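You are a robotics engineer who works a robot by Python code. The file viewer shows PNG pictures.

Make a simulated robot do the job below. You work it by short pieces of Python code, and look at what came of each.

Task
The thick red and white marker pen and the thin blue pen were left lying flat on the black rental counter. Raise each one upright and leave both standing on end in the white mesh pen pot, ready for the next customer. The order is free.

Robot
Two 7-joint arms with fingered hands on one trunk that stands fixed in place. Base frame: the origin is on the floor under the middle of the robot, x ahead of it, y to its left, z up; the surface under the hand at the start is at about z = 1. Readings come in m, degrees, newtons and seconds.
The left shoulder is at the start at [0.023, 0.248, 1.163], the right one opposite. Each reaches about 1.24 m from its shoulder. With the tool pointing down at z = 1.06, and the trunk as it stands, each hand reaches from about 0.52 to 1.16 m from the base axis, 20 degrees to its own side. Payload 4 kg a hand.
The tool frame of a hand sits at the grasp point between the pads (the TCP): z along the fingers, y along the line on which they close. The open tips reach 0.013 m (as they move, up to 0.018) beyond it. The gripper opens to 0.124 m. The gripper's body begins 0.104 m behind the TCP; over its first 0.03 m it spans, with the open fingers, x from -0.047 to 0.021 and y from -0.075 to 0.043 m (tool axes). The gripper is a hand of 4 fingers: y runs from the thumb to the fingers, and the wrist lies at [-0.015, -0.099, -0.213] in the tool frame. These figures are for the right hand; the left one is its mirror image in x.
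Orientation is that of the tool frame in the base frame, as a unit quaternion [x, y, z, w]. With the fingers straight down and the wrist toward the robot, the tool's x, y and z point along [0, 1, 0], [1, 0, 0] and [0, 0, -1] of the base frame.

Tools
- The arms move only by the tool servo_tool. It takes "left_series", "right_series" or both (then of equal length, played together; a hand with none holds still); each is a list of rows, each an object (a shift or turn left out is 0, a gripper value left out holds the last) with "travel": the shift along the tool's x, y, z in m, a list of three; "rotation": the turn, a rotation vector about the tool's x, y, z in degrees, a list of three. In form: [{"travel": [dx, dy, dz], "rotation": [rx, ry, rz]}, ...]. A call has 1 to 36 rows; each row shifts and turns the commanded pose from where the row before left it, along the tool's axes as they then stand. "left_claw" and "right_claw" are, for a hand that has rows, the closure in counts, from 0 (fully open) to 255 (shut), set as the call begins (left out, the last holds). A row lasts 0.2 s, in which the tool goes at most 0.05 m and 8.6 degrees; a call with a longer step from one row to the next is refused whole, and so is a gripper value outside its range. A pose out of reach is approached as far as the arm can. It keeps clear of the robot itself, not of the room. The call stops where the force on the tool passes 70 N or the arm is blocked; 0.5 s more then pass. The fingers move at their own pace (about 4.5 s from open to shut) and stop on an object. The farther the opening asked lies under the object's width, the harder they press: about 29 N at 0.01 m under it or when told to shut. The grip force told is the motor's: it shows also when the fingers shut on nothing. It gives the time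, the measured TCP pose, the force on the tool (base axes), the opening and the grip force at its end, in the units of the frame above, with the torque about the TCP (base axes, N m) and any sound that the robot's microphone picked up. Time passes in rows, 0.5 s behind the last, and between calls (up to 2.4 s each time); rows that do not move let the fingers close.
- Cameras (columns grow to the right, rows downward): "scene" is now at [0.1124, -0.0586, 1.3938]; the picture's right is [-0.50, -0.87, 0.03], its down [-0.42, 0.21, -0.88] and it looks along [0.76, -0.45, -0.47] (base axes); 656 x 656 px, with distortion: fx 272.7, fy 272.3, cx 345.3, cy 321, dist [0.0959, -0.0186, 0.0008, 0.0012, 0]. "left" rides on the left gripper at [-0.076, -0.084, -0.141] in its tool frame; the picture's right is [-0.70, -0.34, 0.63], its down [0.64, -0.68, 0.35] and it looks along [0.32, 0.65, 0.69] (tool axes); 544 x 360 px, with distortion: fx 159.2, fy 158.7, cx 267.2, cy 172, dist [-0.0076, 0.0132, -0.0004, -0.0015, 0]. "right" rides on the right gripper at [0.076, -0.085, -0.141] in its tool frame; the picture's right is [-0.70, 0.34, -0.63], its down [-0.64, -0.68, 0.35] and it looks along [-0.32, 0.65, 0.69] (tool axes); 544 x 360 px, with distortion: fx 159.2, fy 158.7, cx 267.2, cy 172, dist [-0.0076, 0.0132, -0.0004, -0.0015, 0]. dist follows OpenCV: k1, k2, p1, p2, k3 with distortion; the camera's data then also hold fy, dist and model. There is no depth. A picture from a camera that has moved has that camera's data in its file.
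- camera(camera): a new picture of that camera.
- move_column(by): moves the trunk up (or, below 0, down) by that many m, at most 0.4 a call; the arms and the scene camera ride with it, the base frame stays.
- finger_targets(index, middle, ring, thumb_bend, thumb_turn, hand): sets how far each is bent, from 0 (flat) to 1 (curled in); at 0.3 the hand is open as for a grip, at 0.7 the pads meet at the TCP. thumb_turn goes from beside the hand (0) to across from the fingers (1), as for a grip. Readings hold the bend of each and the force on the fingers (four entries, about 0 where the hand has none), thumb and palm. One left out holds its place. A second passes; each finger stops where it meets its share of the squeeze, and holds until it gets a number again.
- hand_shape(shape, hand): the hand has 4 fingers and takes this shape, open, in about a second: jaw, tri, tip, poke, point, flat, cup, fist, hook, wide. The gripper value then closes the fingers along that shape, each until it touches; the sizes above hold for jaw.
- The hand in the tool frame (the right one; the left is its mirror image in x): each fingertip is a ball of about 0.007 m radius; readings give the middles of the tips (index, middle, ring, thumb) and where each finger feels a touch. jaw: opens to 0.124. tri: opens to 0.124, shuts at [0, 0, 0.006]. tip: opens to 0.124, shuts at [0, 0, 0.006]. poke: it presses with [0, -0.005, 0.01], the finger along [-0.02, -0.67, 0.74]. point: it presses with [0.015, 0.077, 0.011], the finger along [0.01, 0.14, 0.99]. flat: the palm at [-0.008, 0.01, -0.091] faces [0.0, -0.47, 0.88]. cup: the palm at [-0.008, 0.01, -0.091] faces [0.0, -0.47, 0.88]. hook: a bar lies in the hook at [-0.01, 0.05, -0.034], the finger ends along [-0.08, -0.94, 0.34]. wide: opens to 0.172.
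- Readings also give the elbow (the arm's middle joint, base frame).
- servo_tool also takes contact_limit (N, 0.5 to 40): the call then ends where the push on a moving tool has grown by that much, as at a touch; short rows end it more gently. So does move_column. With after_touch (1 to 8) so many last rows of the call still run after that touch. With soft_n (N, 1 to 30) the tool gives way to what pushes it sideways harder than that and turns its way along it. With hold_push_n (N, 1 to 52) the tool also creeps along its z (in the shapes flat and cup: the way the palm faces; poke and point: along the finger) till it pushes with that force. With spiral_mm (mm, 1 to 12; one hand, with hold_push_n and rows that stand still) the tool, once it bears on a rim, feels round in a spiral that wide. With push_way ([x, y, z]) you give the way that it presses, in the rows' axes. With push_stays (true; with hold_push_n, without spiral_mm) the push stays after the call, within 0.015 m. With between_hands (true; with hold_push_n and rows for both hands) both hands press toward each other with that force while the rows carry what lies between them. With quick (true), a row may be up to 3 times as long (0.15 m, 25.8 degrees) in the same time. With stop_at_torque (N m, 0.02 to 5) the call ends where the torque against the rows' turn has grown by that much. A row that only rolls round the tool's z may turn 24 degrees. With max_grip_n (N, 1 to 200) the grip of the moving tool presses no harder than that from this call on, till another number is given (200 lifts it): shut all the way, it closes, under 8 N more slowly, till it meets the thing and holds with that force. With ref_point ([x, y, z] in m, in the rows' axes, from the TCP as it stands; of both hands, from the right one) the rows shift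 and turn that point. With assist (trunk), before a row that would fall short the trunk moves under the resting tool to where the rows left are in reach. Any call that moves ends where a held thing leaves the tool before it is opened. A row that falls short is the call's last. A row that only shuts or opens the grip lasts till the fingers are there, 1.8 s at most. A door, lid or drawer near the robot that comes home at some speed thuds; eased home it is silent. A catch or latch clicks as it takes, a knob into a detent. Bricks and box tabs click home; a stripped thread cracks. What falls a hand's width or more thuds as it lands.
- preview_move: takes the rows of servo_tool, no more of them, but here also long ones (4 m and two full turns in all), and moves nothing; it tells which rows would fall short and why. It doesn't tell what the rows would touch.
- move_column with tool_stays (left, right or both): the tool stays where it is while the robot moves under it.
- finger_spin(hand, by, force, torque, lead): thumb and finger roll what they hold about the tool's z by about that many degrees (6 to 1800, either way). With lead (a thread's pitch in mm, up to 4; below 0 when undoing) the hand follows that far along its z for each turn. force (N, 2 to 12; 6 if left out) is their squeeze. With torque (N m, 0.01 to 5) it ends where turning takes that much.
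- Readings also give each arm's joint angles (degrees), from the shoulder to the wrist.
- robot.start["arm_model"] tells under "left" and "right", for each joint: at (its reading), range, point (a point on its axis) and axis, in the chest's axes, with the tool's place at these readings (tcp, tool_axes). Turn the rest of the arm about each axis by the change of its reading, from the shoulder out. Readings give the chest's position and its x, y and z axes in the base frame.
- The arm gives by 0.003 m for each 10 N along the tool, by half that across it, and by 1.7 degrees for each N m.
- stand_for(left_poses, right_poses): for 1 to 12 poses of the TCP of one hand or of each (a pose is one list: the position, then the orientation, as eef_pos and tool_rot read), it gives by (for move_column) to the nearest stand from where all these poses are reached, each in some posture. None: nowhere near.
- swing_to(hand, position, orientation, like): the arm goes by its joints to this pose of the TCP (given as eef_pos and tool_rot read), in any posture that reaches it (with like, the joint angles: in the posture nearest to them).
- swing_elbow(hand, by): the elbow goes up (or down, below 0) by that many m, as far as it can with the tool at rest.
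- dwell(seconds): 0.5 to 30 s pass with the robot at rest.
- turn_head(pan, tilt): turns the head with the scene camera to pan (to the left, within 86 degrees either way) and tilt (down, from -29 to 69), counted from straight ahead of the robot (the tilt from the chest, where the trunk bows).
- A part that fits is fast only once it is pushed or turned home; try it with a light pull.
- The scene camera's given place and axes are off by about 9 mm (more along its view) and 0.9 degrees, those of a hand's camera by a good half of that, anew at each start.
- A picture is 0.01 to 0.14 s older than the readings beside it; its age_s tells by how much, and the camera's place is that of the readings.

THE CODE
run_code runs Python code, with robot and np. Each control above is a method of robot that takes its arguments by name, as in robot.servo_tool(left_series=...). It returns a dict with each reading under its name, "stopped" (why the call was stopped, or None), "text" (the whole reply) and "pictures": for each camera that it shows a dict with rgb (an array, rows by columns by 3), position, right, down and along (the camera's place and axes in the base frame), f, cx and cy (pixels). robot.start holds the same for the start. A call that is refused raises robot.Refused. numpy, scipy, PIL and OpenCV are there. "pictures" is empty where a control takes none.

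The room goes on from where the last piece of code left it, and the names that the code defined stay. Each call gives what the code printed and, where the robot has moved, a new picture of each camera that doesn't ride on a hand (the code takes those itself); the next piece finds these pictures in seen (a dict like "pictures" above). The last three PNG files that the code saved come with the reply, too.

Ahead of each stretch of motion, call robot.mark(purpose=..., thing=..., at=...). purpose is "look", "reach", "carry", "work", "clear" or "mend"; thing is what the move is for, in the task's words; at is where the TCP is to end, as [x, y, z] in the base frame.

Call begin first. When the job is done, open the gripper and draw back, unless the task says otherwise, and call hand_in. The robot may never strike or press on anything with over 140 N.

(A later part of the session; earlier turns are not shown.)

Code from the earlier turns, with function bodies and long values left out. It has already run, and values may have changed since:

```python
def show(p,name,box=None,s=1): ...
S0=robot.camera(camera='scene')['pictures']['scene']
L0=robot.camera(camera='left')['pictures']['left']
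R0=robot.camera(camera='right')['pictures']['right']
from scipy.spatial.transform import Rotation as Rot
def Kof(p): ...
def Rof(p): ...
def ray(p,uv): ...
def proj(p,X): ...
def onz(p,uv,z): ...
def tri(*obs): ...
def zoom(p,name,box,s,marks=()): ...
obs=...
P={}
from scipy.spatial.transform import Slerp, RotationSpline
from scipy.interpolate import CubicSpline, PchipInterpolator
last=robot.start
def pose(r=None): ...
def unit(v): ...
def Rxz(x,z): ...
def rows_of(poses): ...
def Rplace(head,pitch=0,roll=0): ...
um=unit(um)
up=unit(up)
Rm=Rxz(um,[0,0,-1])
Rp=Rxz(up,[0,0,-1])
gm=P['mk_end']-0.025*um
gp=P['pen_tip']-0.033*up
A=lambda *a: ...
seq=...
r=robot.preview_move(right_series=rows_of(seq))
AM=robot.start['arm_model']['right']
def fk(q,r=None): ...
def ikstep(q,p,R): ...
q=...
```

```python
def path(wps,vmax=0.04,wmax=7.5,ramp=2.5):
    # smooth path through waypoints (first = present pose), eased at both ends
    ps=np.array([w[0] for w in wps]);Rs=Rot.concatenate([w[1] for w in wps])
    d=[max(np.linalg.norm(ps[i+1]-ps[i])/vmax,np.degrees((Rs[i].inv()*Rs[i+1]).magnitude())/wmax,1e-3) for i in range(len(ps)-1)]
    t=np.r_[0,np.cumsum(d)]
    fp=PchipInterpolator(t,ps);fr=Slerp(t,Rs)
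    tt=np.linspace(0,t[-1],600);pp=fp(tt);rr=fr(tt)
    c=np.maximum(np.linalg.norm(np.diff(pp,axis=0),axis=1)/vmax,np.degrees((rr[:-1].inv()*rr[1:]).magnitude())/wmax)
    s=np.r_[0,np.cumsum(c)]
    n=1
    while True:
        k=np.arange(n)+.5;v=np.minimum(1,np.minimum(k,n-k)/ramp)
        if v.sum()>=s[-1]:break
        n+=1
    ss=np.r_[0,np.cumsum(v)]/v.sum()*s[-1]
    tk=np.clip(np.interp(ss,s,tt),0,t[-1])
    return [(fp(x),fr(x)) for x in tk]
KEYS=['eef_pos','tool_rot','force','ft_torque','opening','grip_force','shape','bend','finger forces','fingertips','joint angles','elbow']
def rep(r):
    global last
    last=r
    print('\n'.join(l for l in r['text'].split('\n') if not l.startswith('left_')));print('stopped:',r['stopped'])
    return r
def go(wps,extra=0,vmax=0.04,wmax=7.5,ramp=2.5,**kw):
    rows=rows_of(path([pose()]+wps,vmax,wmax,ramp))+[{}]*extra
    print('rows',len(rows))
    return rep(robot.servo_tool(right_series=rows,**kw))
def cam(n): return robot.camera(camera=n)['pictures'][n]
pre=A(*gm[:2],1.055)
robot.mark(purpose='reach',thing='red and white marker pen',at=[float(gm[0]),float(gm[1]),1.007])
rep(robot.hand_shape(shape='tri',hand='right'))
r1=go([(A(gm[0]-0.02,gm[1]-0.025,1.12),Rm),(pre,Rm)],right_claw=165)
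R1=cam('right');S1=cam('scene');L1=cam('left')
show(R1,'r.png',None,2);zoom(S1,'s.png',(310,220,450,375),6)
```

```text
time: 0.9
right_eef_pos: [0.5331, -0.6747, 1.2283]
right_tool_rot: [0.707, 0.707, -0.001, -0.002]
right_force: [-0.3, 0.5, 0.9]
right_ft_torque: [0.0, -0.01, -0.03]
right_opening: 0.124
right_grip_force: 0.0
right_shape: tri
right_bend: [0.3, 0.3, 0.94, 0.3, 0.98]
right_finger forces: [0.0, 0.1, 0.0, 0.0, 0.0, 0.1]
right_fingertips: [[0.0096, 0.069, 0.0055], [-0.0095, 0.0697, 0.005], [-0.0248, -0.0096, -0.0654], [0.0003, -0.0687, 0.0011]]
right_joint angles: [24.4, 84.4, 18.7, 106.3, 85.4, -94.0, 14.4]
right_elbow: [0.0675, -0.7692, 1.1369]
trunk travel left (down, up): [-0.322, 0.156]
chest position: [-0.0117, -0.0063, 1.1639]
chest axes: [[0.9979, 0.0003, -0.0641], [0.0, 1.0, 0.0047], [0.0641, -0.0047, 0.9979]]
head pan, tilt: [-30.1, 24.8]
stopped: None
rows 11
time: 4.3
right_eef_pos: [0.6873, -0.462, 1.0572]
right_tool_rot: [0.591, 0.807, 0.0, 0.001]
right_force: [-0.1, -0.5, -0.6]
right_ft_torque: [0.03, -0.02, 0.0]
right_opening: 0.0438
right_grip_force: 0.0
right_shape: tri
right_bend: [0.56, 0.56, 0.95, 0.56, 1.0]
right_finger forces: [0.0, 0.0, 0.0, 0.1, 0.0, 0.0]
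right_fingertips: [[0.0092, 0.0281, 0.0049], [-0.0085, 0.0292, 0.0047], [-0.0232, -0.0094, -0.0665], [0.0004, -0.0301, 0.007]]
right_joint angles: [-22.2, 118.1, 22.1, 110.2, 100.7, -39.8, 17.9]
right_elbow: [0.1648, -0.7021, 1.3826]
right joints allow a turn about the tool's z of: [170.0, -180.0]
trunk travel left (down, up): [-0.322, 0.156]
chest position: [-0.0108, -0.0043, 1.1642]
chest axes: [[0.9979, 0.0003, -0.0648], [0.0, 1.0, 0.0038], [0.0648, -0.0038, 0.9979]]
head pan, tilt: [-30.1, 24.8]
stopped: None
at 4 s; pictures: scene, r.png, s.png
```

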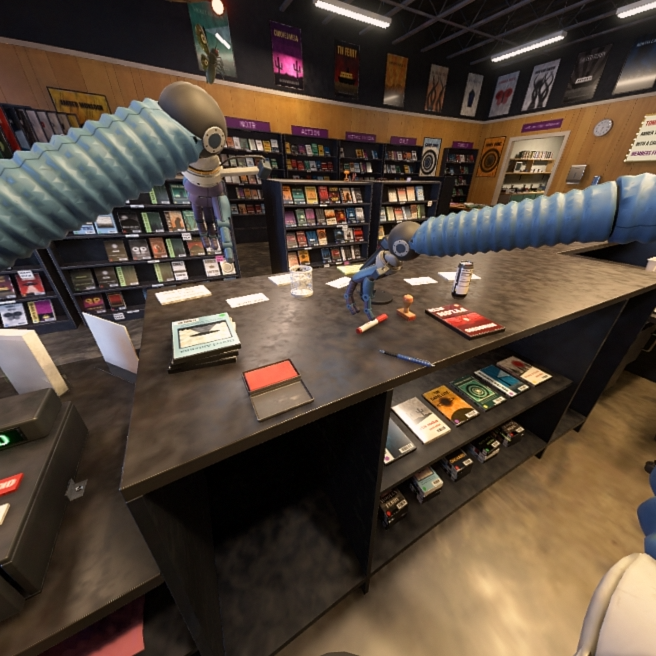

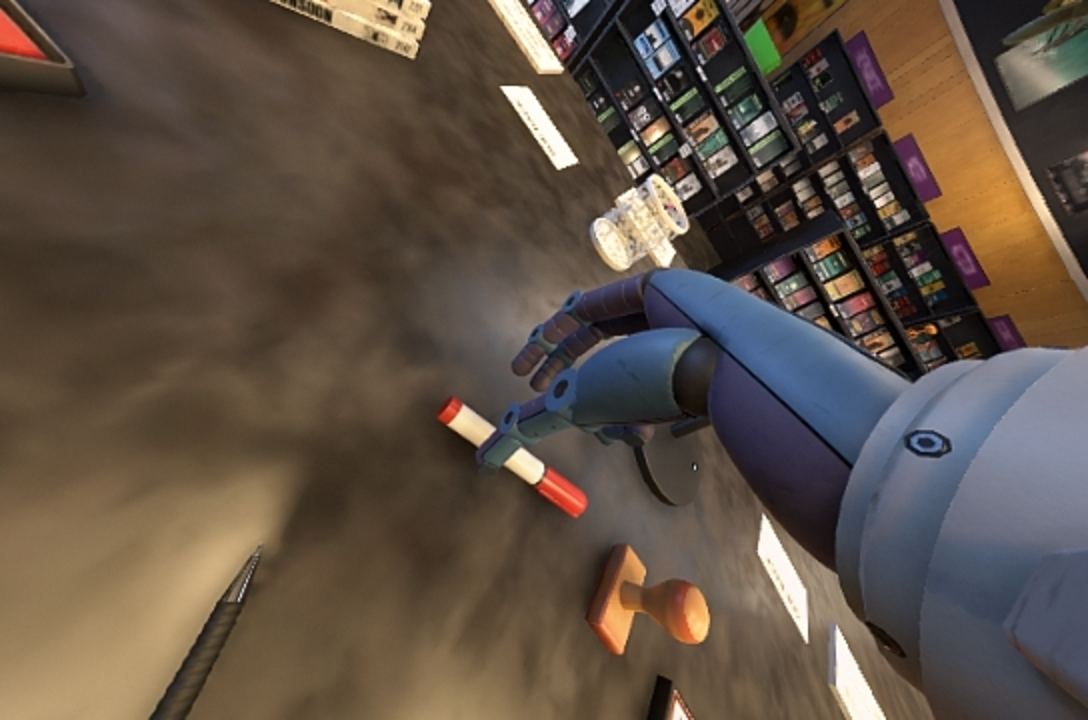

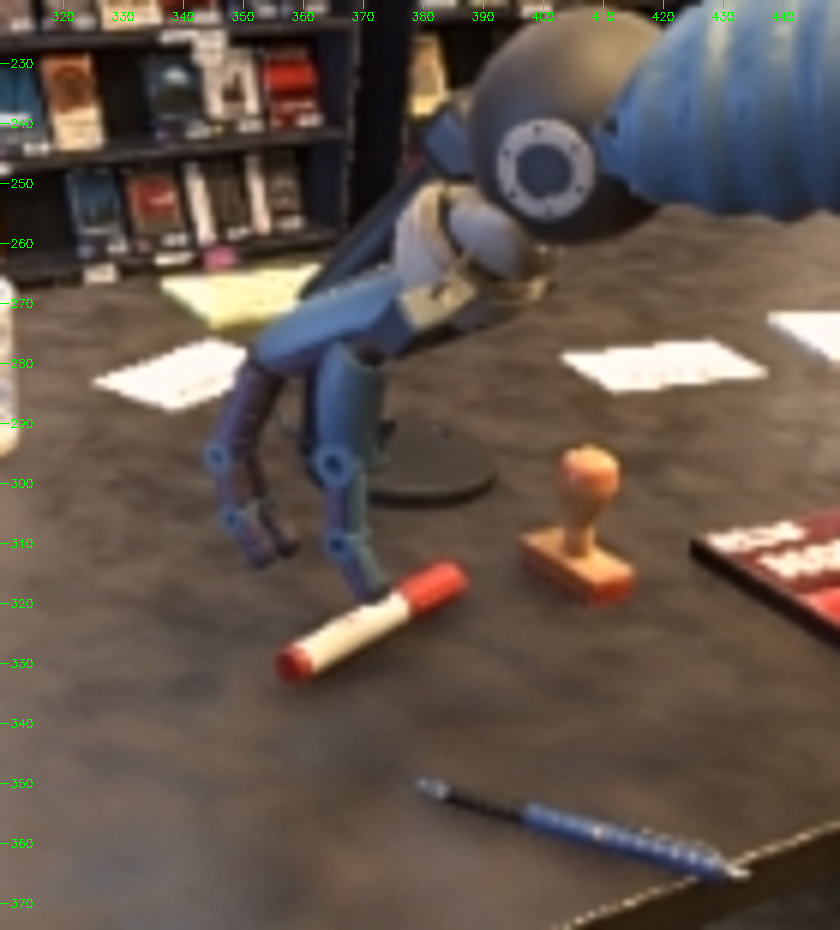

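```python
def tips(r,h='right'):
    return np.array(r[h+'_eef_pos'])+Rot.from_quat(r[h+'_tool_rot']).apply(np.array(r[h+'_fingertips']))
mk=list(proj(R1,tips(r1)))+list(proj(R1,[P['mk_end'],P['mk_mid'],P['mk_cap']]))
print(np.array(mk))
zoom(R1,'a.png',(205,160,310,270),9,mk)
zoom(R1,'b.png',(280,75,360,145),11,proj(R1,[P['pot_top'],P['pot_bot']]))
zoom(R1,'c.png',(70,255,370,360),4,proj(R1,[P['pen_tip'],P['stamp'],P['dvd']]))
print(proj(R1,[P['pen_tip'],P['stamp'],P['dvd']]),proj(S1,tips(r1)),proj(S0,tips(robot.start)),proj(R0,tips(robot.start)))
```

```text
[[260.4837 185.0519]
 [270.79   192.9087]
 [323.1536 216.9216]
 [244.7282 232.5914]
 [221.608  205.1119]
 [268.474  238.4904]
 [289.7671 254.3215]]
[[133.0335 271.4958]
 [340.5824 304.4013]
 [335.039  342.3227]] [[354.2522 309.2594]
 [357.9041 307.2488]
 [373.3735 286.6572]
 [372.0803 315.4884]] [[451.3381 249.7442]
 [455.4757 249.0044]
 [460.2712 246.4283]
 [504.2583 260.582 ]] [[273.0504 164.2853]
 [281.1073 171.3969]
 [290.9162 177.4289]
 [230.5134 273.5797]]
at 4 s; pictures: a.png, b.png, c.png
```

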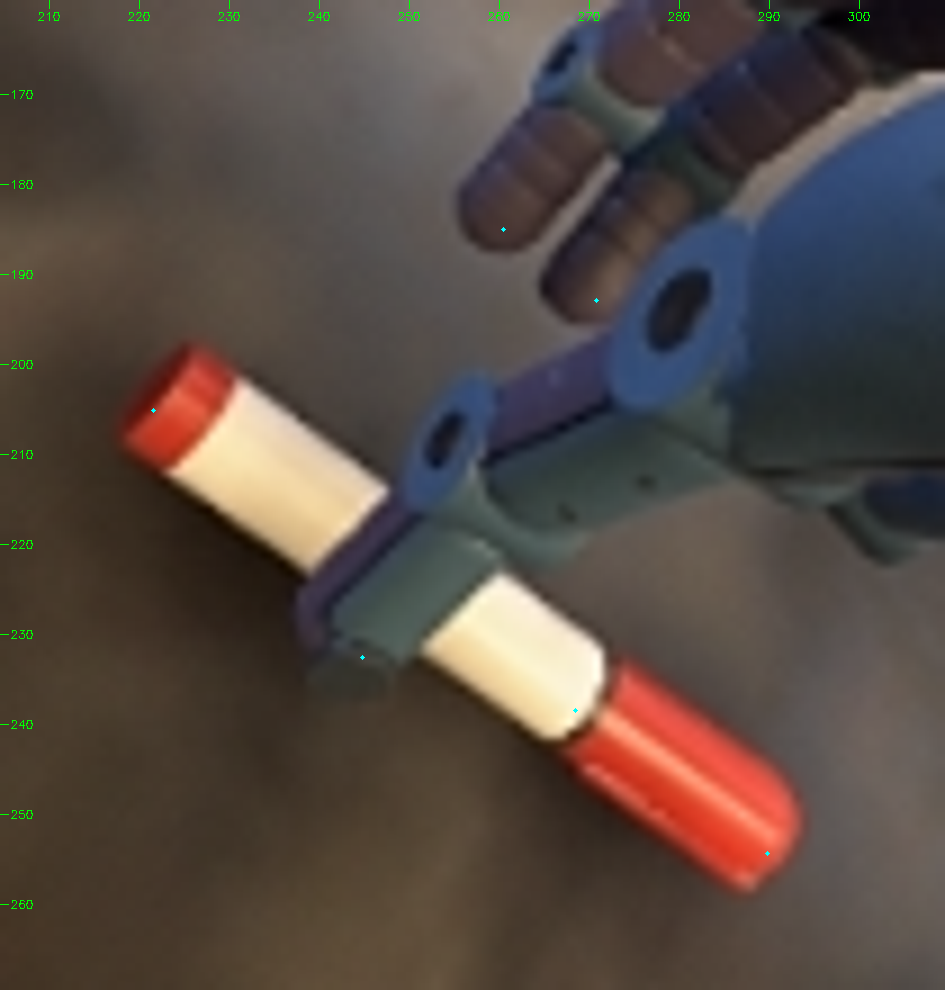

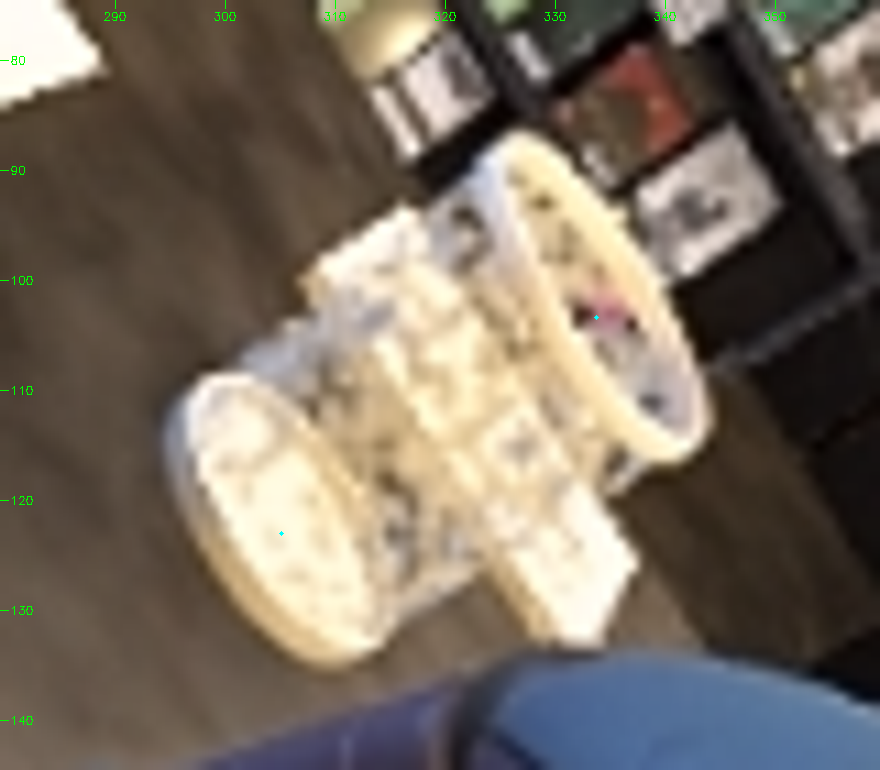

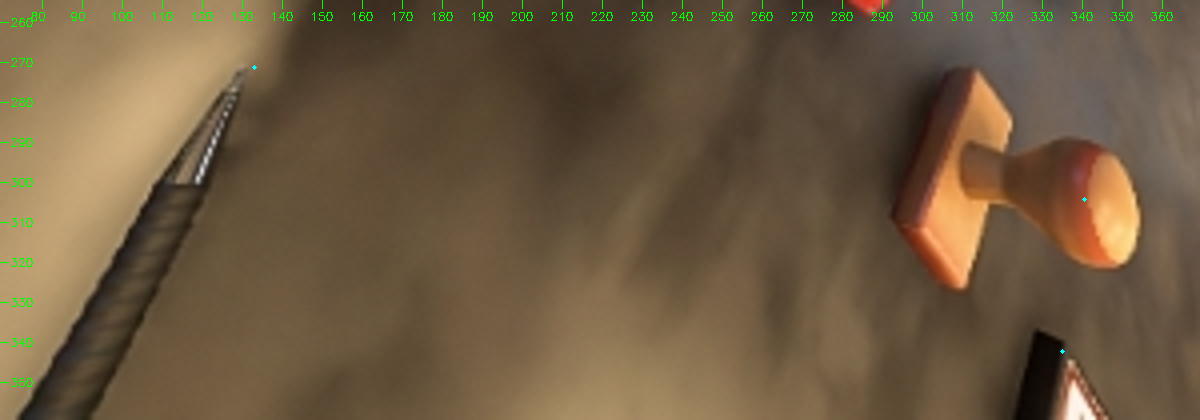

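```python
from scipy.optimize import least_squares
for p,n in ((S0,'s'),(S1,'s'),(L0,'l'),(L1,'l'),(R0,'r'),(R1,'r')): p['n']=n
def cam(n):
    p=robot.camera(camera=n)['pictures'][n];p['n']=n[0];return p
for k,uv in dict(mk_end=(222,203.3),mk_mid=(268.5,236.2),mk_cap=(289.7,252.6),pen_tip=(130.8,272),stamp=(341.5,305),pot_top=(334,101.7),pot_bot=(306,121.5),dvd=(335.5,339.5),screw=(347,233)).items(): obs[k].append((R1,uv))
obs['pa1']=[(S0,(268.5,299)),(R0,(189.5,31)),(L0,(325.3,123.3)),(R1,(278.5,84.5))]
obs['pa2']=[(S0,(261.3,292.3)),(R0,(201.6,26.7)),(L0,(309.8,114.2)),(R1,(289.2,81))]
obs['pa3']=[(S0,(231.5,307.8)),(L0,(294.3,156.3)),(R1,(249.5,42.5))]
obs['pa4']=[(S0,(225,300)),(L0,(282.6,143.8)),(R1,(263.5,43.3))]
obs['pb1']=[(S0,(325,283.2)),(L0,(387.8,41.5)),(R0,(252.3,86.3))]
t1=tips(r1);t0=tips(robot.start);tl=tips(robot.start,'left')
known=[(R1,(260.4,182.3),t1[0]),(R1,(269.6,190.6),t1[1]),(R1,(244,230),t1[3]),(S1,(353.3,312),t1[0]),(S1,(357,310),t1[1]),(S1,(371.5,318),t1[3]),(S0,(449.5,252.3),t0[0]),(S0,(501.5,264),t0[3]),
(R0,(271,162.5),t0[0]),(R0,(279,170),t0[1]),(R0,(288.7,176),t0[2])]
E={'s':np.zeros(6),'l':np.zeros(6),'r':np.zeros(6)}
def fix(p,E_=None):
    e=(E_ or E)[p['n']];R=Rof(p);Rn=R@Rot.from_rotvec(e[3:]).as_matrix()
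    q=dict(p);q['position']=p['position']+R@e[:3];q['right'],q['down'],q['along']=Rn.T;return q
def BA():
    global E,P
    ks=list(obs)
    def res(x):
        E_={'s':x[0:6],'l':x[6:12],'r':x[12:18]};X=x[18:].reshape(-1,3);o=[]
        for k,Xi in zip(ks,X):
            for p,uv in obs[k]: o+=list((proj(fix(p,E_),Xi)[0]-uv)/0.6)
        for p,uv,Xi in known: o+=list((proj(fix(p,E_),Xi)[0]-uv)/1.0)
        for n,s in (('s',1),('l',.6),('r',.6)): o+=list(E_[n][:3]/(0.006*s))+list(E_[n][3:]/(np.radians(.6)*s))
        return np.array(o)
    x0=np.r_[np.zeros(18),np.concatenate([tri(*obs[k])[0] for k in ks])]
    s=least_squares(res,x0,loss='soft_l1',x_scale=0.01)
    E={'s':s.x[0:6],'l':s.x[6:12],'r':s.x[12:18]}
    P=dict(zip(ks,s.x[18:].reshape(-1,3)))
    print('rms',np.sqrt(np.mean(s.fun**2)));print(E)
    for k in ks: print(k,P[k],[np.round(np.linalg.norm(proj(fix(p),P[k])[0]-uv),1) .item() for p,uv in obs[k]])
BA()
print('marker dia',np.linalg.norm(ray(R1,(231.5,201.5))[1]-ray(R1,(223,211.8))[1])*np.linalg.norm(P['mk_end']-0.008*um-R1['position']))
print('pen dia',np.linalg.norm(ray(R0,(85.2,176))[1]-ray(R0,(93.4,177))[1])*np.linalg.norm(P['pen_ring']-R0['position']))
print('cone',onz(fix(R1),(115,300.5),P['pen_tip'][2]),onz(fix(R1),(109,300.5),P['pen_tip'][2]),onz(fix(R1),(121.5,300.5),P['pen_tip'][2]),onz(fix(R1),(74,359),P['pen_tip'][2]),onz(fix(R1),(91.5,359),P['pen_tip'][2]))
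```

```text
rms 0.4813189263305571
{'s': array([ 0.0074, -0.0045, -0.0064,  0.0034, -0.0079,  0.0029]), 'l': array([ 0.0045, -0.0006,  0.0016,  0.0028,  0.0058,  0.0023]), 'r': array([ 0.0024,  0.0022, -0.0062,  0.0003, -0.0026,  0.0003])}
pen_tip [ 0.5755 -0.437   1.0025] [0.7, 0.1, 0.1]
pen_btn [ 0.4586 -0.5179  1.003 ] [0.3, 0.2]
pen_blue [ 0.5336 -0.4659  1.0025] [0.1, 0.0]
pen_ring [ 0.5082 -0.4842  1.0027] [0.2, 0.1]
mk_end [ 0.6762 -0.4396  1.0093] [0.3, 0.2, 0.1]
mk_cap [ 0.7173 -0.5679  1.0098] [0.5, 0.3, 0.2]
mk_mid [ 0.7046 -0.5225  1.008 ] [0.6, 0.1, 0.2]
stamp [ 0.6991 -0.6366  1.0611] [0.1, 0.5, 0.3]
pot_top [ 1.0293 -0.4097  1.0965] [0.5, 0.4, 0.3, 0.2]
pot_bot [ 1.0324 -0.4088  1.0071] [0.7, 0.3, 0.3, 0.2]
screw [ 0.8859 -0.6862  1.0095] [0.5, 0.3, 0.1]
screw2 [ 0.8523 -0.5986  1.0124] [0.2, 0.2]
dvd [ 0.6925 -0.7145  1.0095] [0.6, 0.4, 0.2]
pa1 [ 1.0243 -0.2818  1.0019] [0.5, 0.3, 0.2, 0.2]
pa2 [ 1.0996 -0.2747  1.0024] [0.2, 0.1, 0.4, 0.1]
pa3 [ 1.0104 -0.1542  1.002 ] [0.3, 0.4, 0.3]
pa4 [ 1.0864 -0.1467  1.0022] [0.3, 0.2, 0.1]
pb1 [ 1.0904 -0.5336  1.0005] [0.8, 0.2, 0.1]
marker dia 0.016292673641849643
pen dia 0.008584445210961316
cone [ 0.5596 -0.4472  1.0025] [ 0.5576 -0.4442  1.0025] [ 0.5619 -0.4507  1.0025] [ 0.5341 -0.4594  1.0025] [ 0.5379 -0.4678  1.0025]
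at 4 s; pictures: none, as the robot has not moved
```

```python
um=P['mk_end']-P['mk_cap'];um[2]=0;um=unit(um);Rm=Rxz(um,[0,0,-1])
gm=P['mk_end']-0.023*um+A(0.001,0,0)
print(gm)
p0,r0=pose()
ps=[(p0,r0)]
for s in np.linspace(0,1,8)[1:]:
    s2=min(1,s*1.6)
    ps.append((A(*(p0[:2]+(gm[:2]-p0[:2])*s2),p0[2]+(1.022-p0[2])*s),r0*Rot.from_rotvec((r0.inv()*Rm).as_rotvec()*s2)))
for z in np.arange(1.0207,1.005,-0.0013): ps.append((A(*gm[:2],z),Rm))
robot.mark(purpose='reach',thing='red and white marker pen',at=[float(gm[0]),float(gm[1]),1.014])
r2=rep(robot.servo_tool(right_series=rows_of(ps),contact_limit=3))
R2=cam('right');S2=cam('scene')
zoom(R2,'a.png',(215,160,345,290),7,list(proj(fix(R2),tips(r2)))+list(proj(fix(R2),[P['mk_end'],P['mk_mid'],P['mk_cap']])))
zoom(S2,'s.png',(330,280,420,350),10)
```

```text
[ 0.6842 -0.4615  1.0093]
time: 8.2
right_eef_pos: [0.6844, -0.4614, 1.0135]
right_tool_rot: [0.591, 0.807, 0.0, 0.0]
right_force: [0.5, 0.1, 1.7]
right_ft_torque: [-0.02, 0.04, 0.0]
right_opening: 0.0434
right_grip_force: 0.0
right_shape: tri
right_bend: [0.56, 0.56, 0.95, 0.56, 1.0]
right_finger forces: [0.0, 0.0, 0.1, 0.0, 1.7, 0.0]
right_fingertips: [[0.0092, 0.0281, 0.0049], [-0.0085, 0.0292, 0.0047], [-0.0232, -0.0094, -0.0665], [0.0004, -0.0301, 0.007]]
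right_touch: [-, -, -, [-0.0001, -0.0297, 0.0127]]
right_joint angles: [-24.8, 118.0, 20.3, 111.6, 96.4, -36.0, 20.8]
right_elbow: [0.1731, -0.7035, 1.3687]
right joints allow a turn about the tool's z of: [160.0, -180.0]
trunk travel left (down, up): [-0.322, 0.156]
chest position: [-0.0108, -0.0043, 1.1641]
chest axes: [[0.9979, 0.0003, -0.0648], [0.0, 1.0, 0.0038], [0.0648, -0.0038, 0.9979]]
head pan, tilt: [-30.1, 24.8]
stopped in row 17 (right hand): the force on the tool changed by as much as was asked; the commanded pose now lies on the row's line, as far along as the tool got
stopped: stopped in row 17 (right hand): the force on the tool changed by as much as was asked; the commanded pose now lies on the row's line, as far along as the tool got
at 8 s; pictures: scene, a.png, s.png
```

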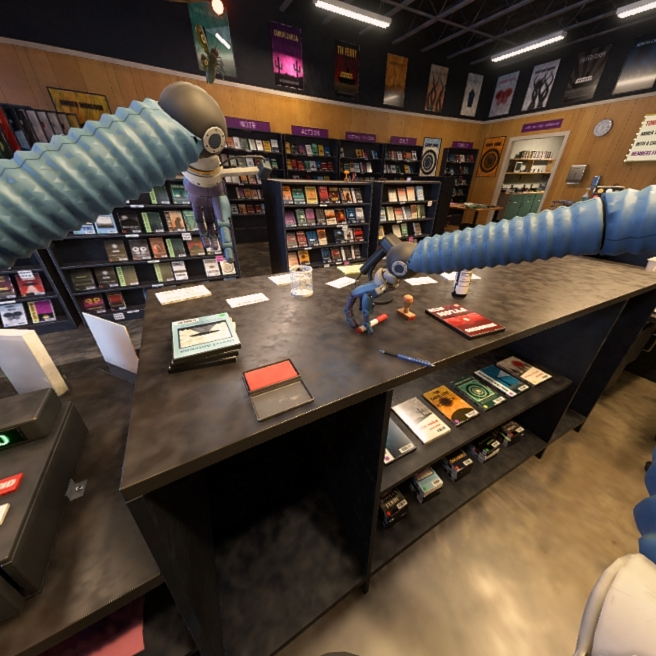

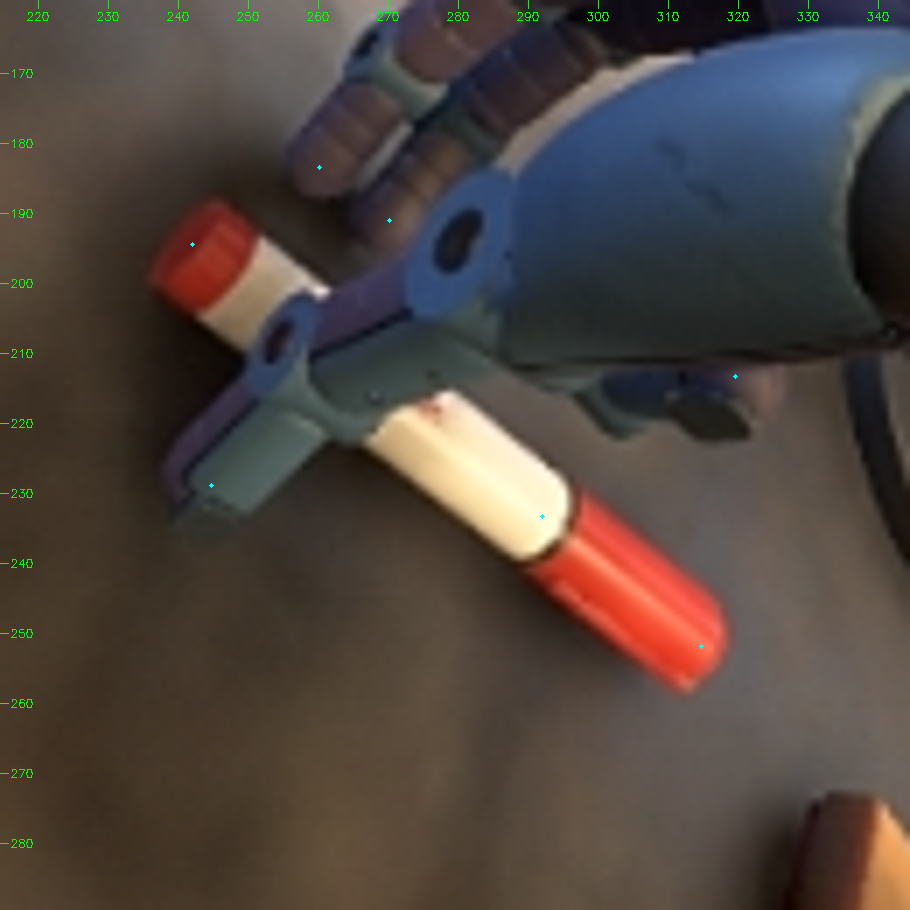

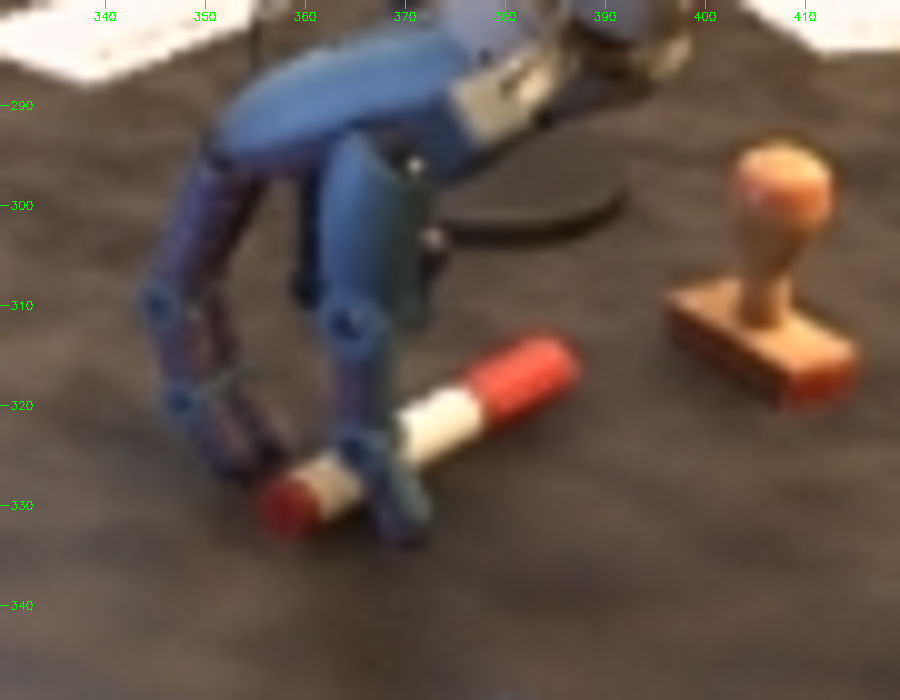

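```python
r3=rep(robot.servo_tool(right_series=[{'travel':[0,0,-0.0007]}]+[{}]*4,right_claw=255,max_grip_n=12))
R3=cam('right');S3=cam('scene')
zoom(R3,'a.png',(215,160,345,290),7,list(proj(fix(R3),tips(r3)))+list(proj(fix(R3),[P['mk_end'],P['mk_mid'],P['mk_cap']])))
```

```text
time: 10.8
right_eef_pos: [0.6843, -0.4615, 1.0135]
right_tool_rot: [0.591, 0.807, 0.0, 0.001]
right_force: [0.1, -0.4, 1.0]
right_mean force: [-0.77, -0.43, 1.62]
right_ft_torque: [-0.03, 0.06, 0.01]
right_opening: 0.0137
right_grip_force: 12.0
right_shape: tri
right_bend: [0.66, 0.66, 1.0, 0.65, 1.0]
right_finger forces: [5.3, 5.6, 0.0, 0.1, 12.5, 0.1]
right_fingertips: [[0.0094, 0.013, 0.0049], [-0.0078, 0.0128, 0.0055], [-0.0233, -0.0057, -0.0789], [0.0, -0.0153, 0.0074]]
right_touch: [[0.009, 0.0078, 0.0046], [-0.0075, 0.0067, 0.0036], -, [0.0008, -0.0086, 0.0034]]
right_joint angles: [-24.8, 118.0, 20.3, 111.6, 96.4, -36.0, 20.8]
right_elbow: [0.1731, -0.7035, 1.3687]
right joints allow a turn about the tool's z of: [160.0, -180.0]
trunk travel left (down, up): [-0.322, 0.156]
chest position: [-0.0109, -0.0044, 1.1642]
chest axes: [[0.9979, 0.0002, -0.0647], [0.0, 1.0, 0.0038], [0.0647, -0.0038, 0.9979]]
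head pan, tilt: [-30.1, 24.8]
stopped: None
at 11 s; pictures: scene, a.png
```

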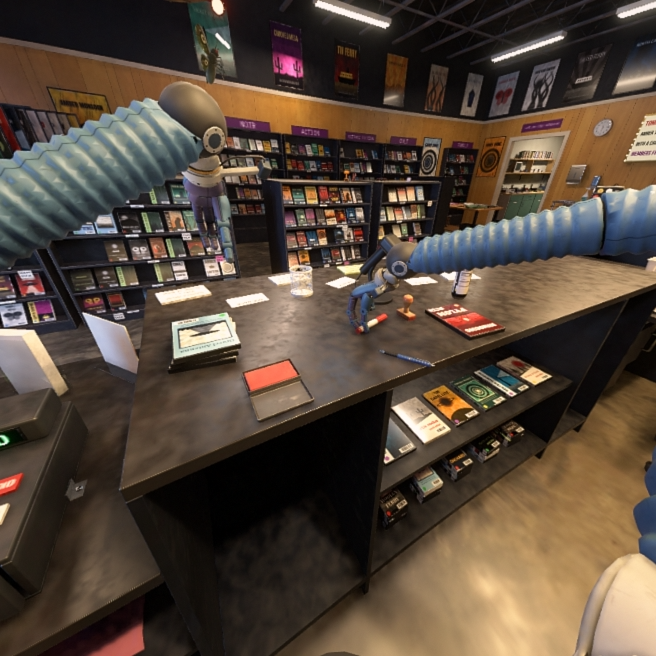

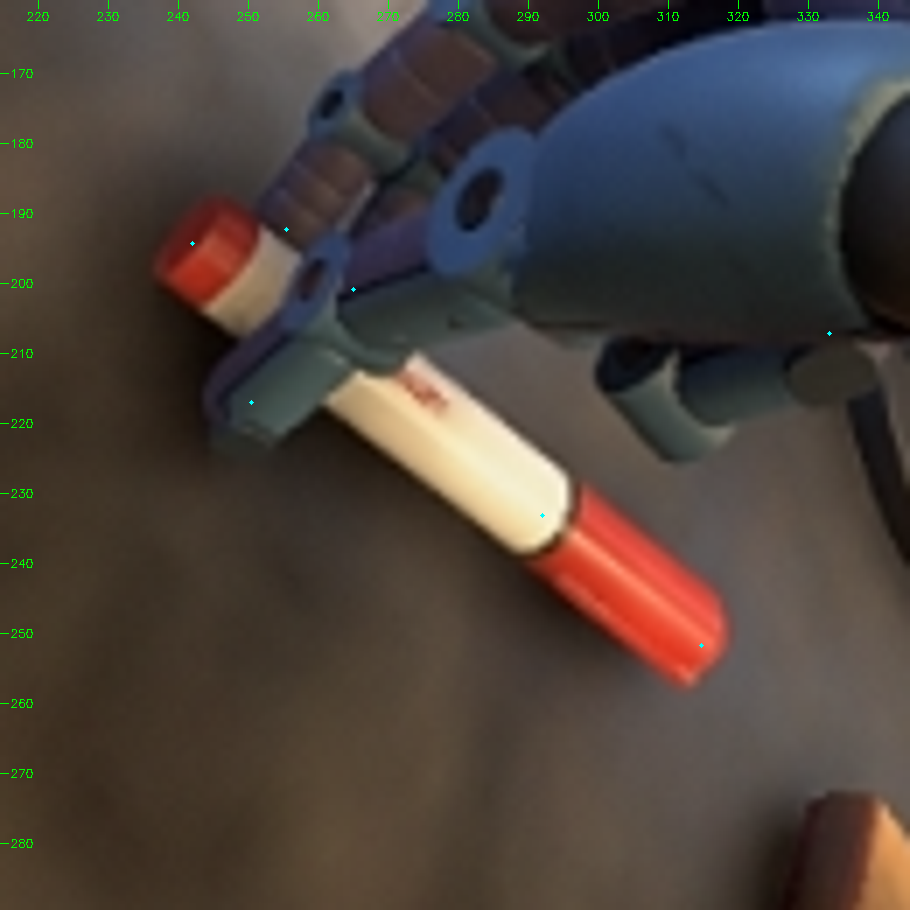

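```python
pot=A(1.031,-0.409,1.098)
h=A(np.cos(np.radians(20)),np.sin(np.radians(20)),0)
Rpl=Rplace(20,18)
bm=A(-0.112,-0.001,0.004)
hov=A(*(pot-0.008*h)[:2],1.128)-Rpl.apply(bm)
p0,r0=pose()
sl=Slerp([0,1],Rot.concatenate([r0,Rpl]))
wps=[(p0+A(0.002,0.002,0.04),r0),(A(0.78,-0.43,1.17),sl(0.42)),(A(0.95,-0.41,1.25),sl(0.87)),(hov,Rpl)]
pp=path([pose()]+wps)
q=np.array(last['right_joint angles'])
for p,R in pp:
    q=ikstep(q,p,R);f=fk(q)
    print(p,'end',p+R.apply(bm),'wr',f[2][5],'el',f[2][3],q.round(0))
print(robot.preview_move(right_series=rows_of(pp))['text'])
```

```text
[ 0.6843 -0.4615  1.0135] end [ 0.7172 -0.5686  1.0097] wr [ 0.594  -0.5054  1.2266] el [ 0.1779 -0.7009  1.369 ] [-26. 118.  20. 111.  97. -35.  20.]
[ 0.6844 -0.4612  1.0213] end [ 0.7173 -0.5683  1.0175] wr [ 0.5941 -0.5051  1.2344] el [ 0.176  -0.7008  1.3706] [-25. 118.  21. 111.  98. -36.  19.]
[ 0.6855 -0.4601  1.0447] end [ 0.7184 -0.5672  1.0408] wr [ 0.5952 -0.504   1.2577] el [ 0.1717 -0.6996  1.3763] [-24. 118.  22. 110. 100. -38.  18.]
[ 0.6904 -0.4571  1.0736] end [ 0.7161 -0.5657  1.0637] wr [ 0.5903 -0.508   1.2806] el [ 0.1607 -0.7025  1.3775] [-22. 117.  22. 110. 100. -38.  23.]
[ 0.7006 -0.4527  1.0962] end [ 0.7173 -0.5621  1.0782] wr [ 0.5873 -0.5111  1.2943] el [ 0.1544 -0.7035  1.3794] [-20. 117.  22. 110.  99. -36.  30.]
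[ 0.7151 -0.4475  1.1157] end [ 0.7231 -0.5561  1.0891] wr [ 0.5885 -0.5114  1.3039] el [ 0.1536 -0.701   1.3849] [-19. 118.  22. 109.  97. -33.  38.]
[ 0.7325 -0.442   1.1329] end [ 0.7323 -0.5483  1.0976] wr [ 0.5927 -0.5093  1.3102] el [ 0.1568 -0.6956  1.3939] [-19. 119.  21. 109.  94. -30.  48.]
[ 0.7517 -0.4366  1.1486] end [ 0.7439 -0.5392  1.1043] wr [ 0.5989 -0.5053  1.3141] el [ 0.1629 -0.688   1.4048] [-19. 121.  21. 108.  89. -27.  60.]
[ 0.7713 -0.4318  1.1633] end [ 0.7567 -0.5295  1.1103] wr [ 0.606  -0.4998  1.3167] el [ 0.1705 -0.6805  1.4138] [-20. 122.  21. 107.  81. -24.  74.]
[ 0.7906 -0.4281  1.1782] end [ 0.77   -0.5194  1.1166] wr [ 0.6134 -0.4932  1.3191] el [ 0.1789 -0.6773  1.4142] [-22. 123.  23. 107.  73. -24.  88.]
[ 0.8116 -0.4247  1.1942] end [ 0.786  -0.5086  1.1244] wr [ 0.6234 -0.485   1.3224] el [ 0.1903 -0.6775  1.4064] [-25. 122.  27. 106.  64. -26. 102.]
[ 0.8347 -0.4217  1.2103] end [ 0.8051 -0.4969  1.1327] wr [ 0.6365 -0.4751  1.3258] el [ 0.2052 -0.6765  1.3973] [-28. 122.  32. 104.  58. -29. 113.]
[ 0.8597 -0.4188  1.2251] end [ 0.8272 -0.4846  1.1404] wr [ 0.6527 -0.4635  1.3283] el [ 0.2234 -0.6722  1.3903] [-32. 123.  36. 102.  52. -32. 124.]
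[ 0.8867 -0.416   1.2375] end [ 0.8524 -0.4715  1.1464] wr [ 0.6722 -0.4502  1.3288] el [ 0.2448 -0.6642  1.3852] [-36. 124.  41. 100.  47. -35. 134.]
[ 0.9154 -0.4133  1.2462] end [ 0.8806 -0.4579  1.1495] wr [ 0.695  -0.4354  1.3263] el [ 0.269  -0.6529  1.3807] [-41. 126.  44.  97.  43. -39. 143.]
[ 0.9459 -0.4104  1.2499] end [ 0.9117 -0.4437  1.1486] wr [ 0.7211 -0.4191  1.3196] el [ 0.2961 -0.6382  1.3753] [-45. 128.  48.  94.  39. -42. 152.]
[ 0.9838 -0.4071  1.248 ] end [ 0.951  -0.4309  1.1435] wr [ 0.7565 -0.4039  1.3098] el [ 0.3288 -0.6165  1.3696] [-49. 132.  50.  89.  37. -44. 159.]
[ 1.0223 -0.4043  1.2423] end [ 0.9913 -0.4199  1.1358] wr [ 0.7939 -0.3904  1.2981] el [ 0.3614 -0.592   1.3613] [-53. 135.  52.  84.  36. -45. 165.]
[ 1.0452 -0.4027  1.2375] end [ 1.0155 -0.4138  1.1301] wr [ 0.8165 -0.3826  1.2902] el [ 0.3805 -0.5761  1.3547] [-55. 138.  53.  80.  36. -45. 167.]
[ 1.0528 -0.4021  1.2358] end [ 1.0235 -0.4117  1.128 ] wr [ 0.824  -0.38    1.2874] el [ 0.3868 -0.5706  1.3522] [-56. 138.  53.  79.  36. -45. 168.]
every row is in reach
right fingertips at the last pose, as now bent (base frame): [[1.065, -0.411, 1.242], [1.06, -0.413, 1.226], [0.973, -0.424, 1.237], [1.054, -0.384, 1.233]]
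at 11 s; pictures: scene
```

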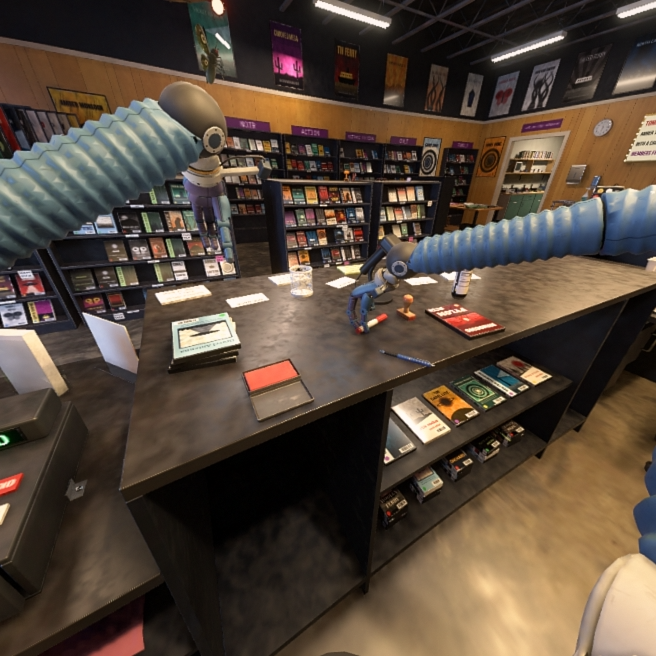

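```python
robot.mark(purpose='carry',thing='red and white marker pen',at=[float(hov[0]),float(hov[1]),1.12])
r4=go(wps)
R4=cam('right');S4=cam('scene');L4=cam('left')
def circ(c,r,n=16): return [c+A(r*np.cos(a),r*np.sin(a),0) for a in np.linspace(0,2*np.pi,n,endpoint=False)]
p,R=pose();X=[p+R.apply(bm),p+R.apply(A(.023,-.001,.004))]+list(tips(r4))+circ(pot,.04)
zoom(R4,'a.png',(200,150,400,330),5,proj(fix(R4),X))
zoom(S4,'s.png',(260,200,380,310),8,proj(fix(S4),X))
zoom(L4,'l.png',(270,0,480,120),6,proj(fix(L4),X))
```

```text
rows 19
time: 12.3
right_eef_pos: [0.7205, -0.4465, 1.1211]
right_tool_rot: [0.686, 0.714, 0.139, -0.026]
right_force: [0.2, -0.1, -0.4]
right_ft_torque: [-0.04, 0.02, 0.0]
right_opening: 0.0
right_grip_force: 8.4
right_shape: tri
right_bend: [0.7, 0.7, 0.95, 0.7, 1.0]
right_finger forces: [0.0, 0.0, 0.0, 0.0, 0.0, 0.0]
right_fingertips: [[0.0096, 0.0072, 0.005], [-0.0087, 0.006, 0.0054], [-0.0234, -0.0107, -0.0679], [-0.0001, -0.0047, 0.0062]]
right_joint angles: [-18.6, 118.0, 21.9, 109.7, 96.0, -33.1, 41.0]
right_elbow: [0.1507, -0.7018, 1.3875]
right joints allow a turn about the tool's z of: [160.0, -190.0]
trunk travel left (down, up): [-0.322, 0.156]
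chest position: [-0.0107, -0.0042, 1.1641]
chest axes: [[0.9979, 0.0001, -0.0648], [0.0001, 1.0, 0.0036], [0.0648, -0.0036, 0.9979]]
head pan, tilt: [-30.1, 24.8]
stopped in row 6 (right hand): the held thing left the tool; the commanded pose is now the measured one
stopped: stopped in row 6 (right hand): the held thing left the tool; the commanded pose is now the measured one
at 12 s; pictures: scene, a.png, s.png, l.png
```

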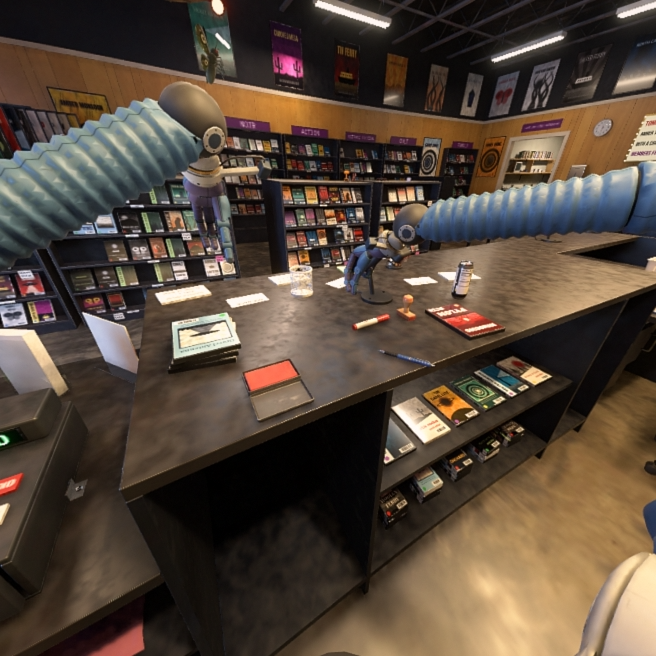

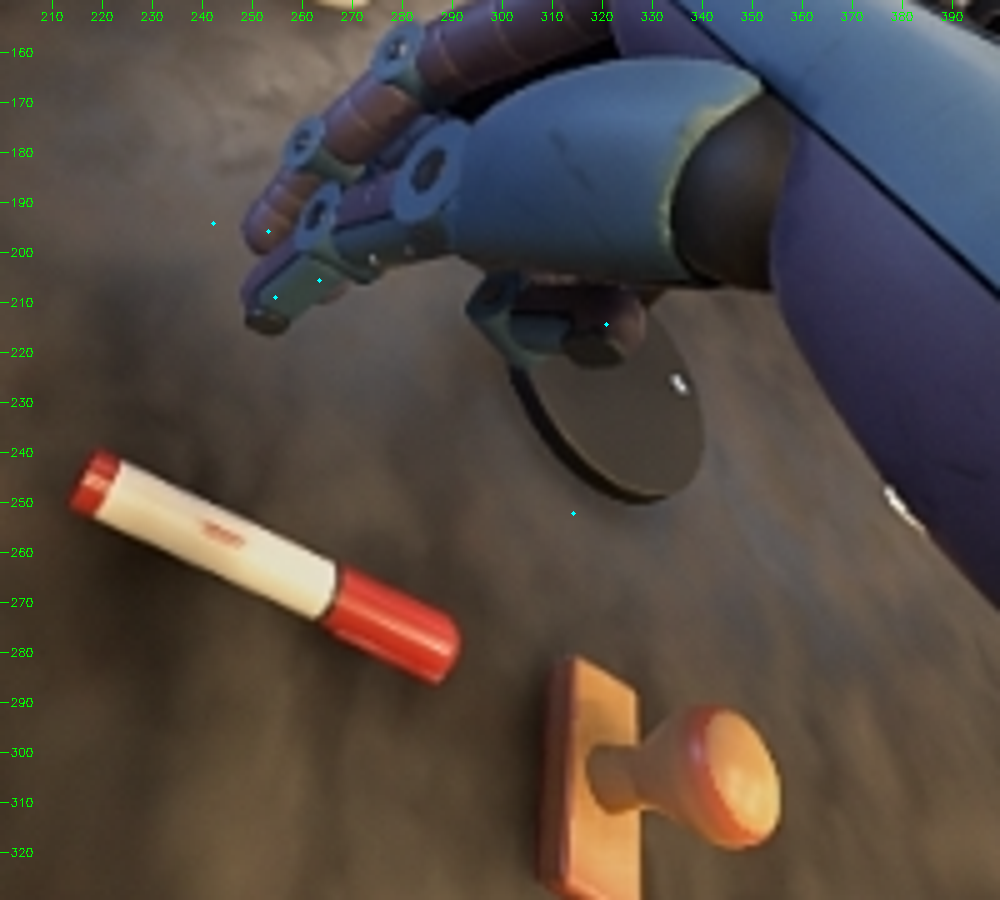

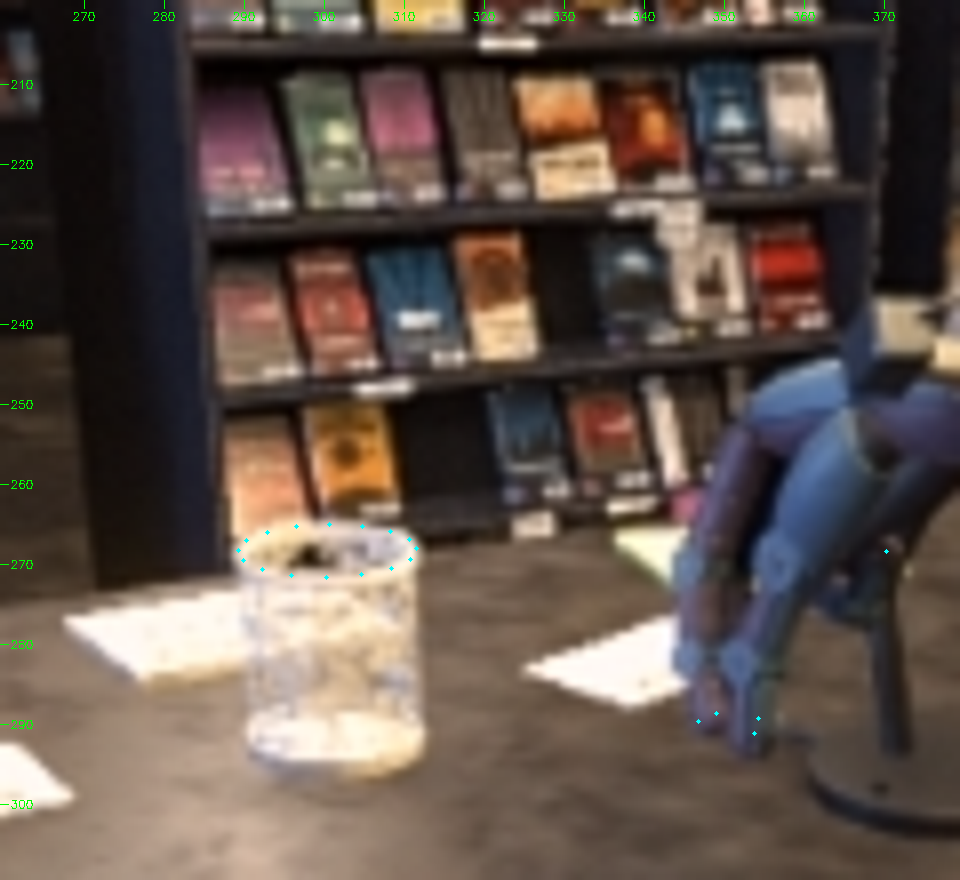

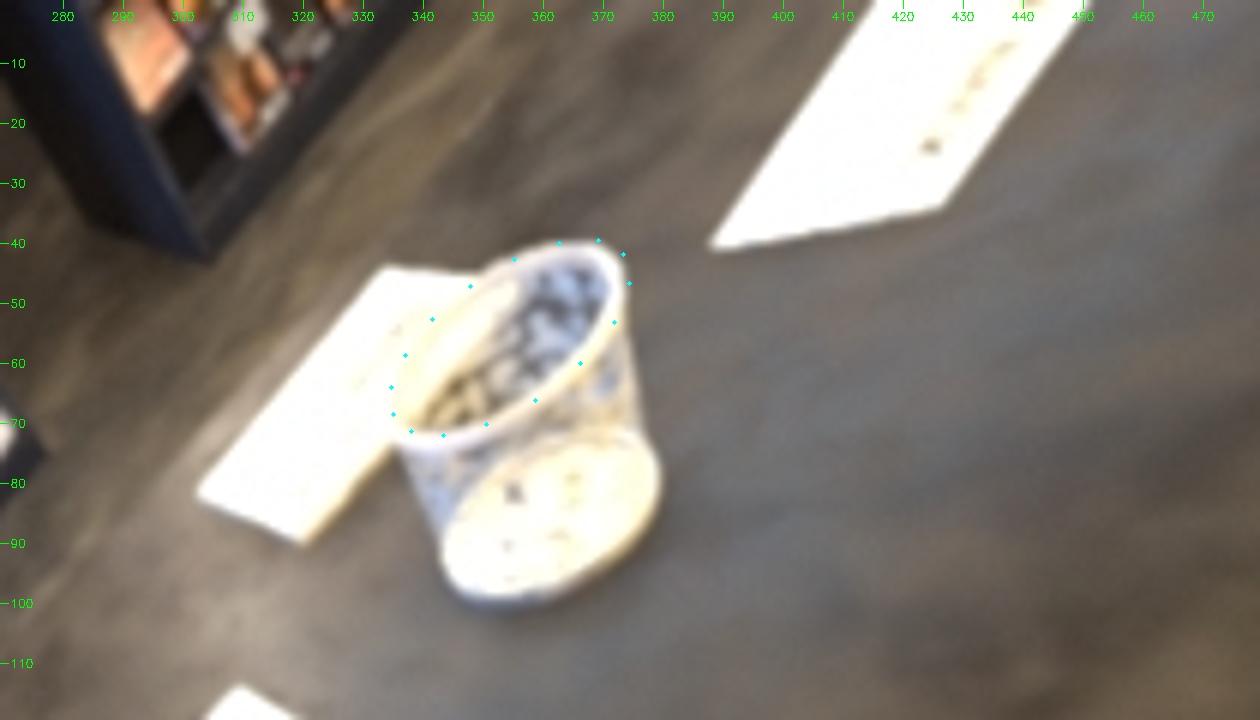

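```python
def intool(r,X):
    p,R=pose(r);return R.inv().apply(X-p)
zoom(S4,'s.png',(335,245,420,340),10)
zoom(R4,'a.png',(235,140,345,230),10)
zoom(R3,'b.png',(230,140,340,230),10)
for uv in [(217,246),(265,268),(289,280)]: print(onz(fix(R4),uv,1.009))
for nm,(r,Rr,Ss),a,b in [('thumbIP',(r2,R2,S2),(254,208.3),(364.5,324.6)),('thumbMP',(r2,R2,S2),(280,194),(364,311.6)),('idxDIP',(r2,R2,S2),(267,166),(347.8,319.7)),
   ('thumbIP',(r4,R4,S4),(262.5,192.5),(351.6,282.2)),('thumbMP',(r4,R4,S4),(285.5,183.3),(356.4,269.5)),('idxDIP',(r4,R4,S4),(260,178),(345.3,282)),('idxPIP',(r4,R4,S4),(278.5,159),(345,270))]:
    X,e=tri((fix(Rr),a),(fix(Ss),b));print(nm,intool(r,X),e)
    o,d=ray(fix(Rr),a);o=intool(r,o);d=pose(r)[1].inv().apply(d)
    print('   ',[o+d*(x-o[0])/d[0] for x in (0.008,0.013,0.018)])
```

```text
[ 0.7014 -0.4412  1.009 ]
[ 0.7089 -0.5268  1.009 ]
[ 0.7118 -0.5747  1.009 ]
thumbIP [ 0.0121 -0.0158 -0.0154] [0.0009, 0.0009]
    [array([ 0.008 , -0.0123, -0.0077]), array([ 0.013, -0.018, -0.018]), array([ 0.018 , -0.0238, -0.0283])]
thumbMP [ 0.0167 -0.0146 -0.0576] [0.0008, 0.0008]
    [array([ 0.008 , -0.0046, -0.0445]), array([ 0.013 , -0.0109, -0.0521]), array([ 0.018 , -0.0172, -0.0596])]
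idxDIP [ 0.0189  0.043  -0.0119] [0.0002, 0.0002]
    [array([0.008 , 0.0681, 0.0139]), array([0.013 , 0.0564, 0.002 ]), array([ 0.018 ,  0.0447, -0.0098])]
thumbIP [ 0.0114  0.0036 -0.0172] [0.0, 0.0]
    [array([ 0.008 ,  0.0085, -0.0105]), array([ 0.013 ,  0.0012, -0.0205]), array([ 0.018 , -0.0061, -0.0305])]
thumbMP [ 0.0154 -0.0027 -0.0579] [0.0, 0.0]
    [array([ 0.008 ,  0.0079, -0.0472]), array([ 0.013 ,  0.0007, -0.0545]), array([ 0.018 , -0.0065, -0.0618])]
idxDIP [ 0.0174  0.0238 -0.0076] [0.0005, 0.0005]
    [array([0.008 , 0.0435, 0.0156]), array([0.013 , 0.0336, 0.0037]), array([ 0.018 ,  0.0238, -0.0082])]
idxPIP [ 0.0213  0.0369 -0.0378] [0.0002, 0.0002]
    [array([ 0.008 ,  0.0684, -0.0113]), array([ 0.013 ,  0.0567, -0.0212]), array([ 0.018 ,  0.045 , -0.0312])]
at 12 s; pictures: s.png, a.png, b.png
```

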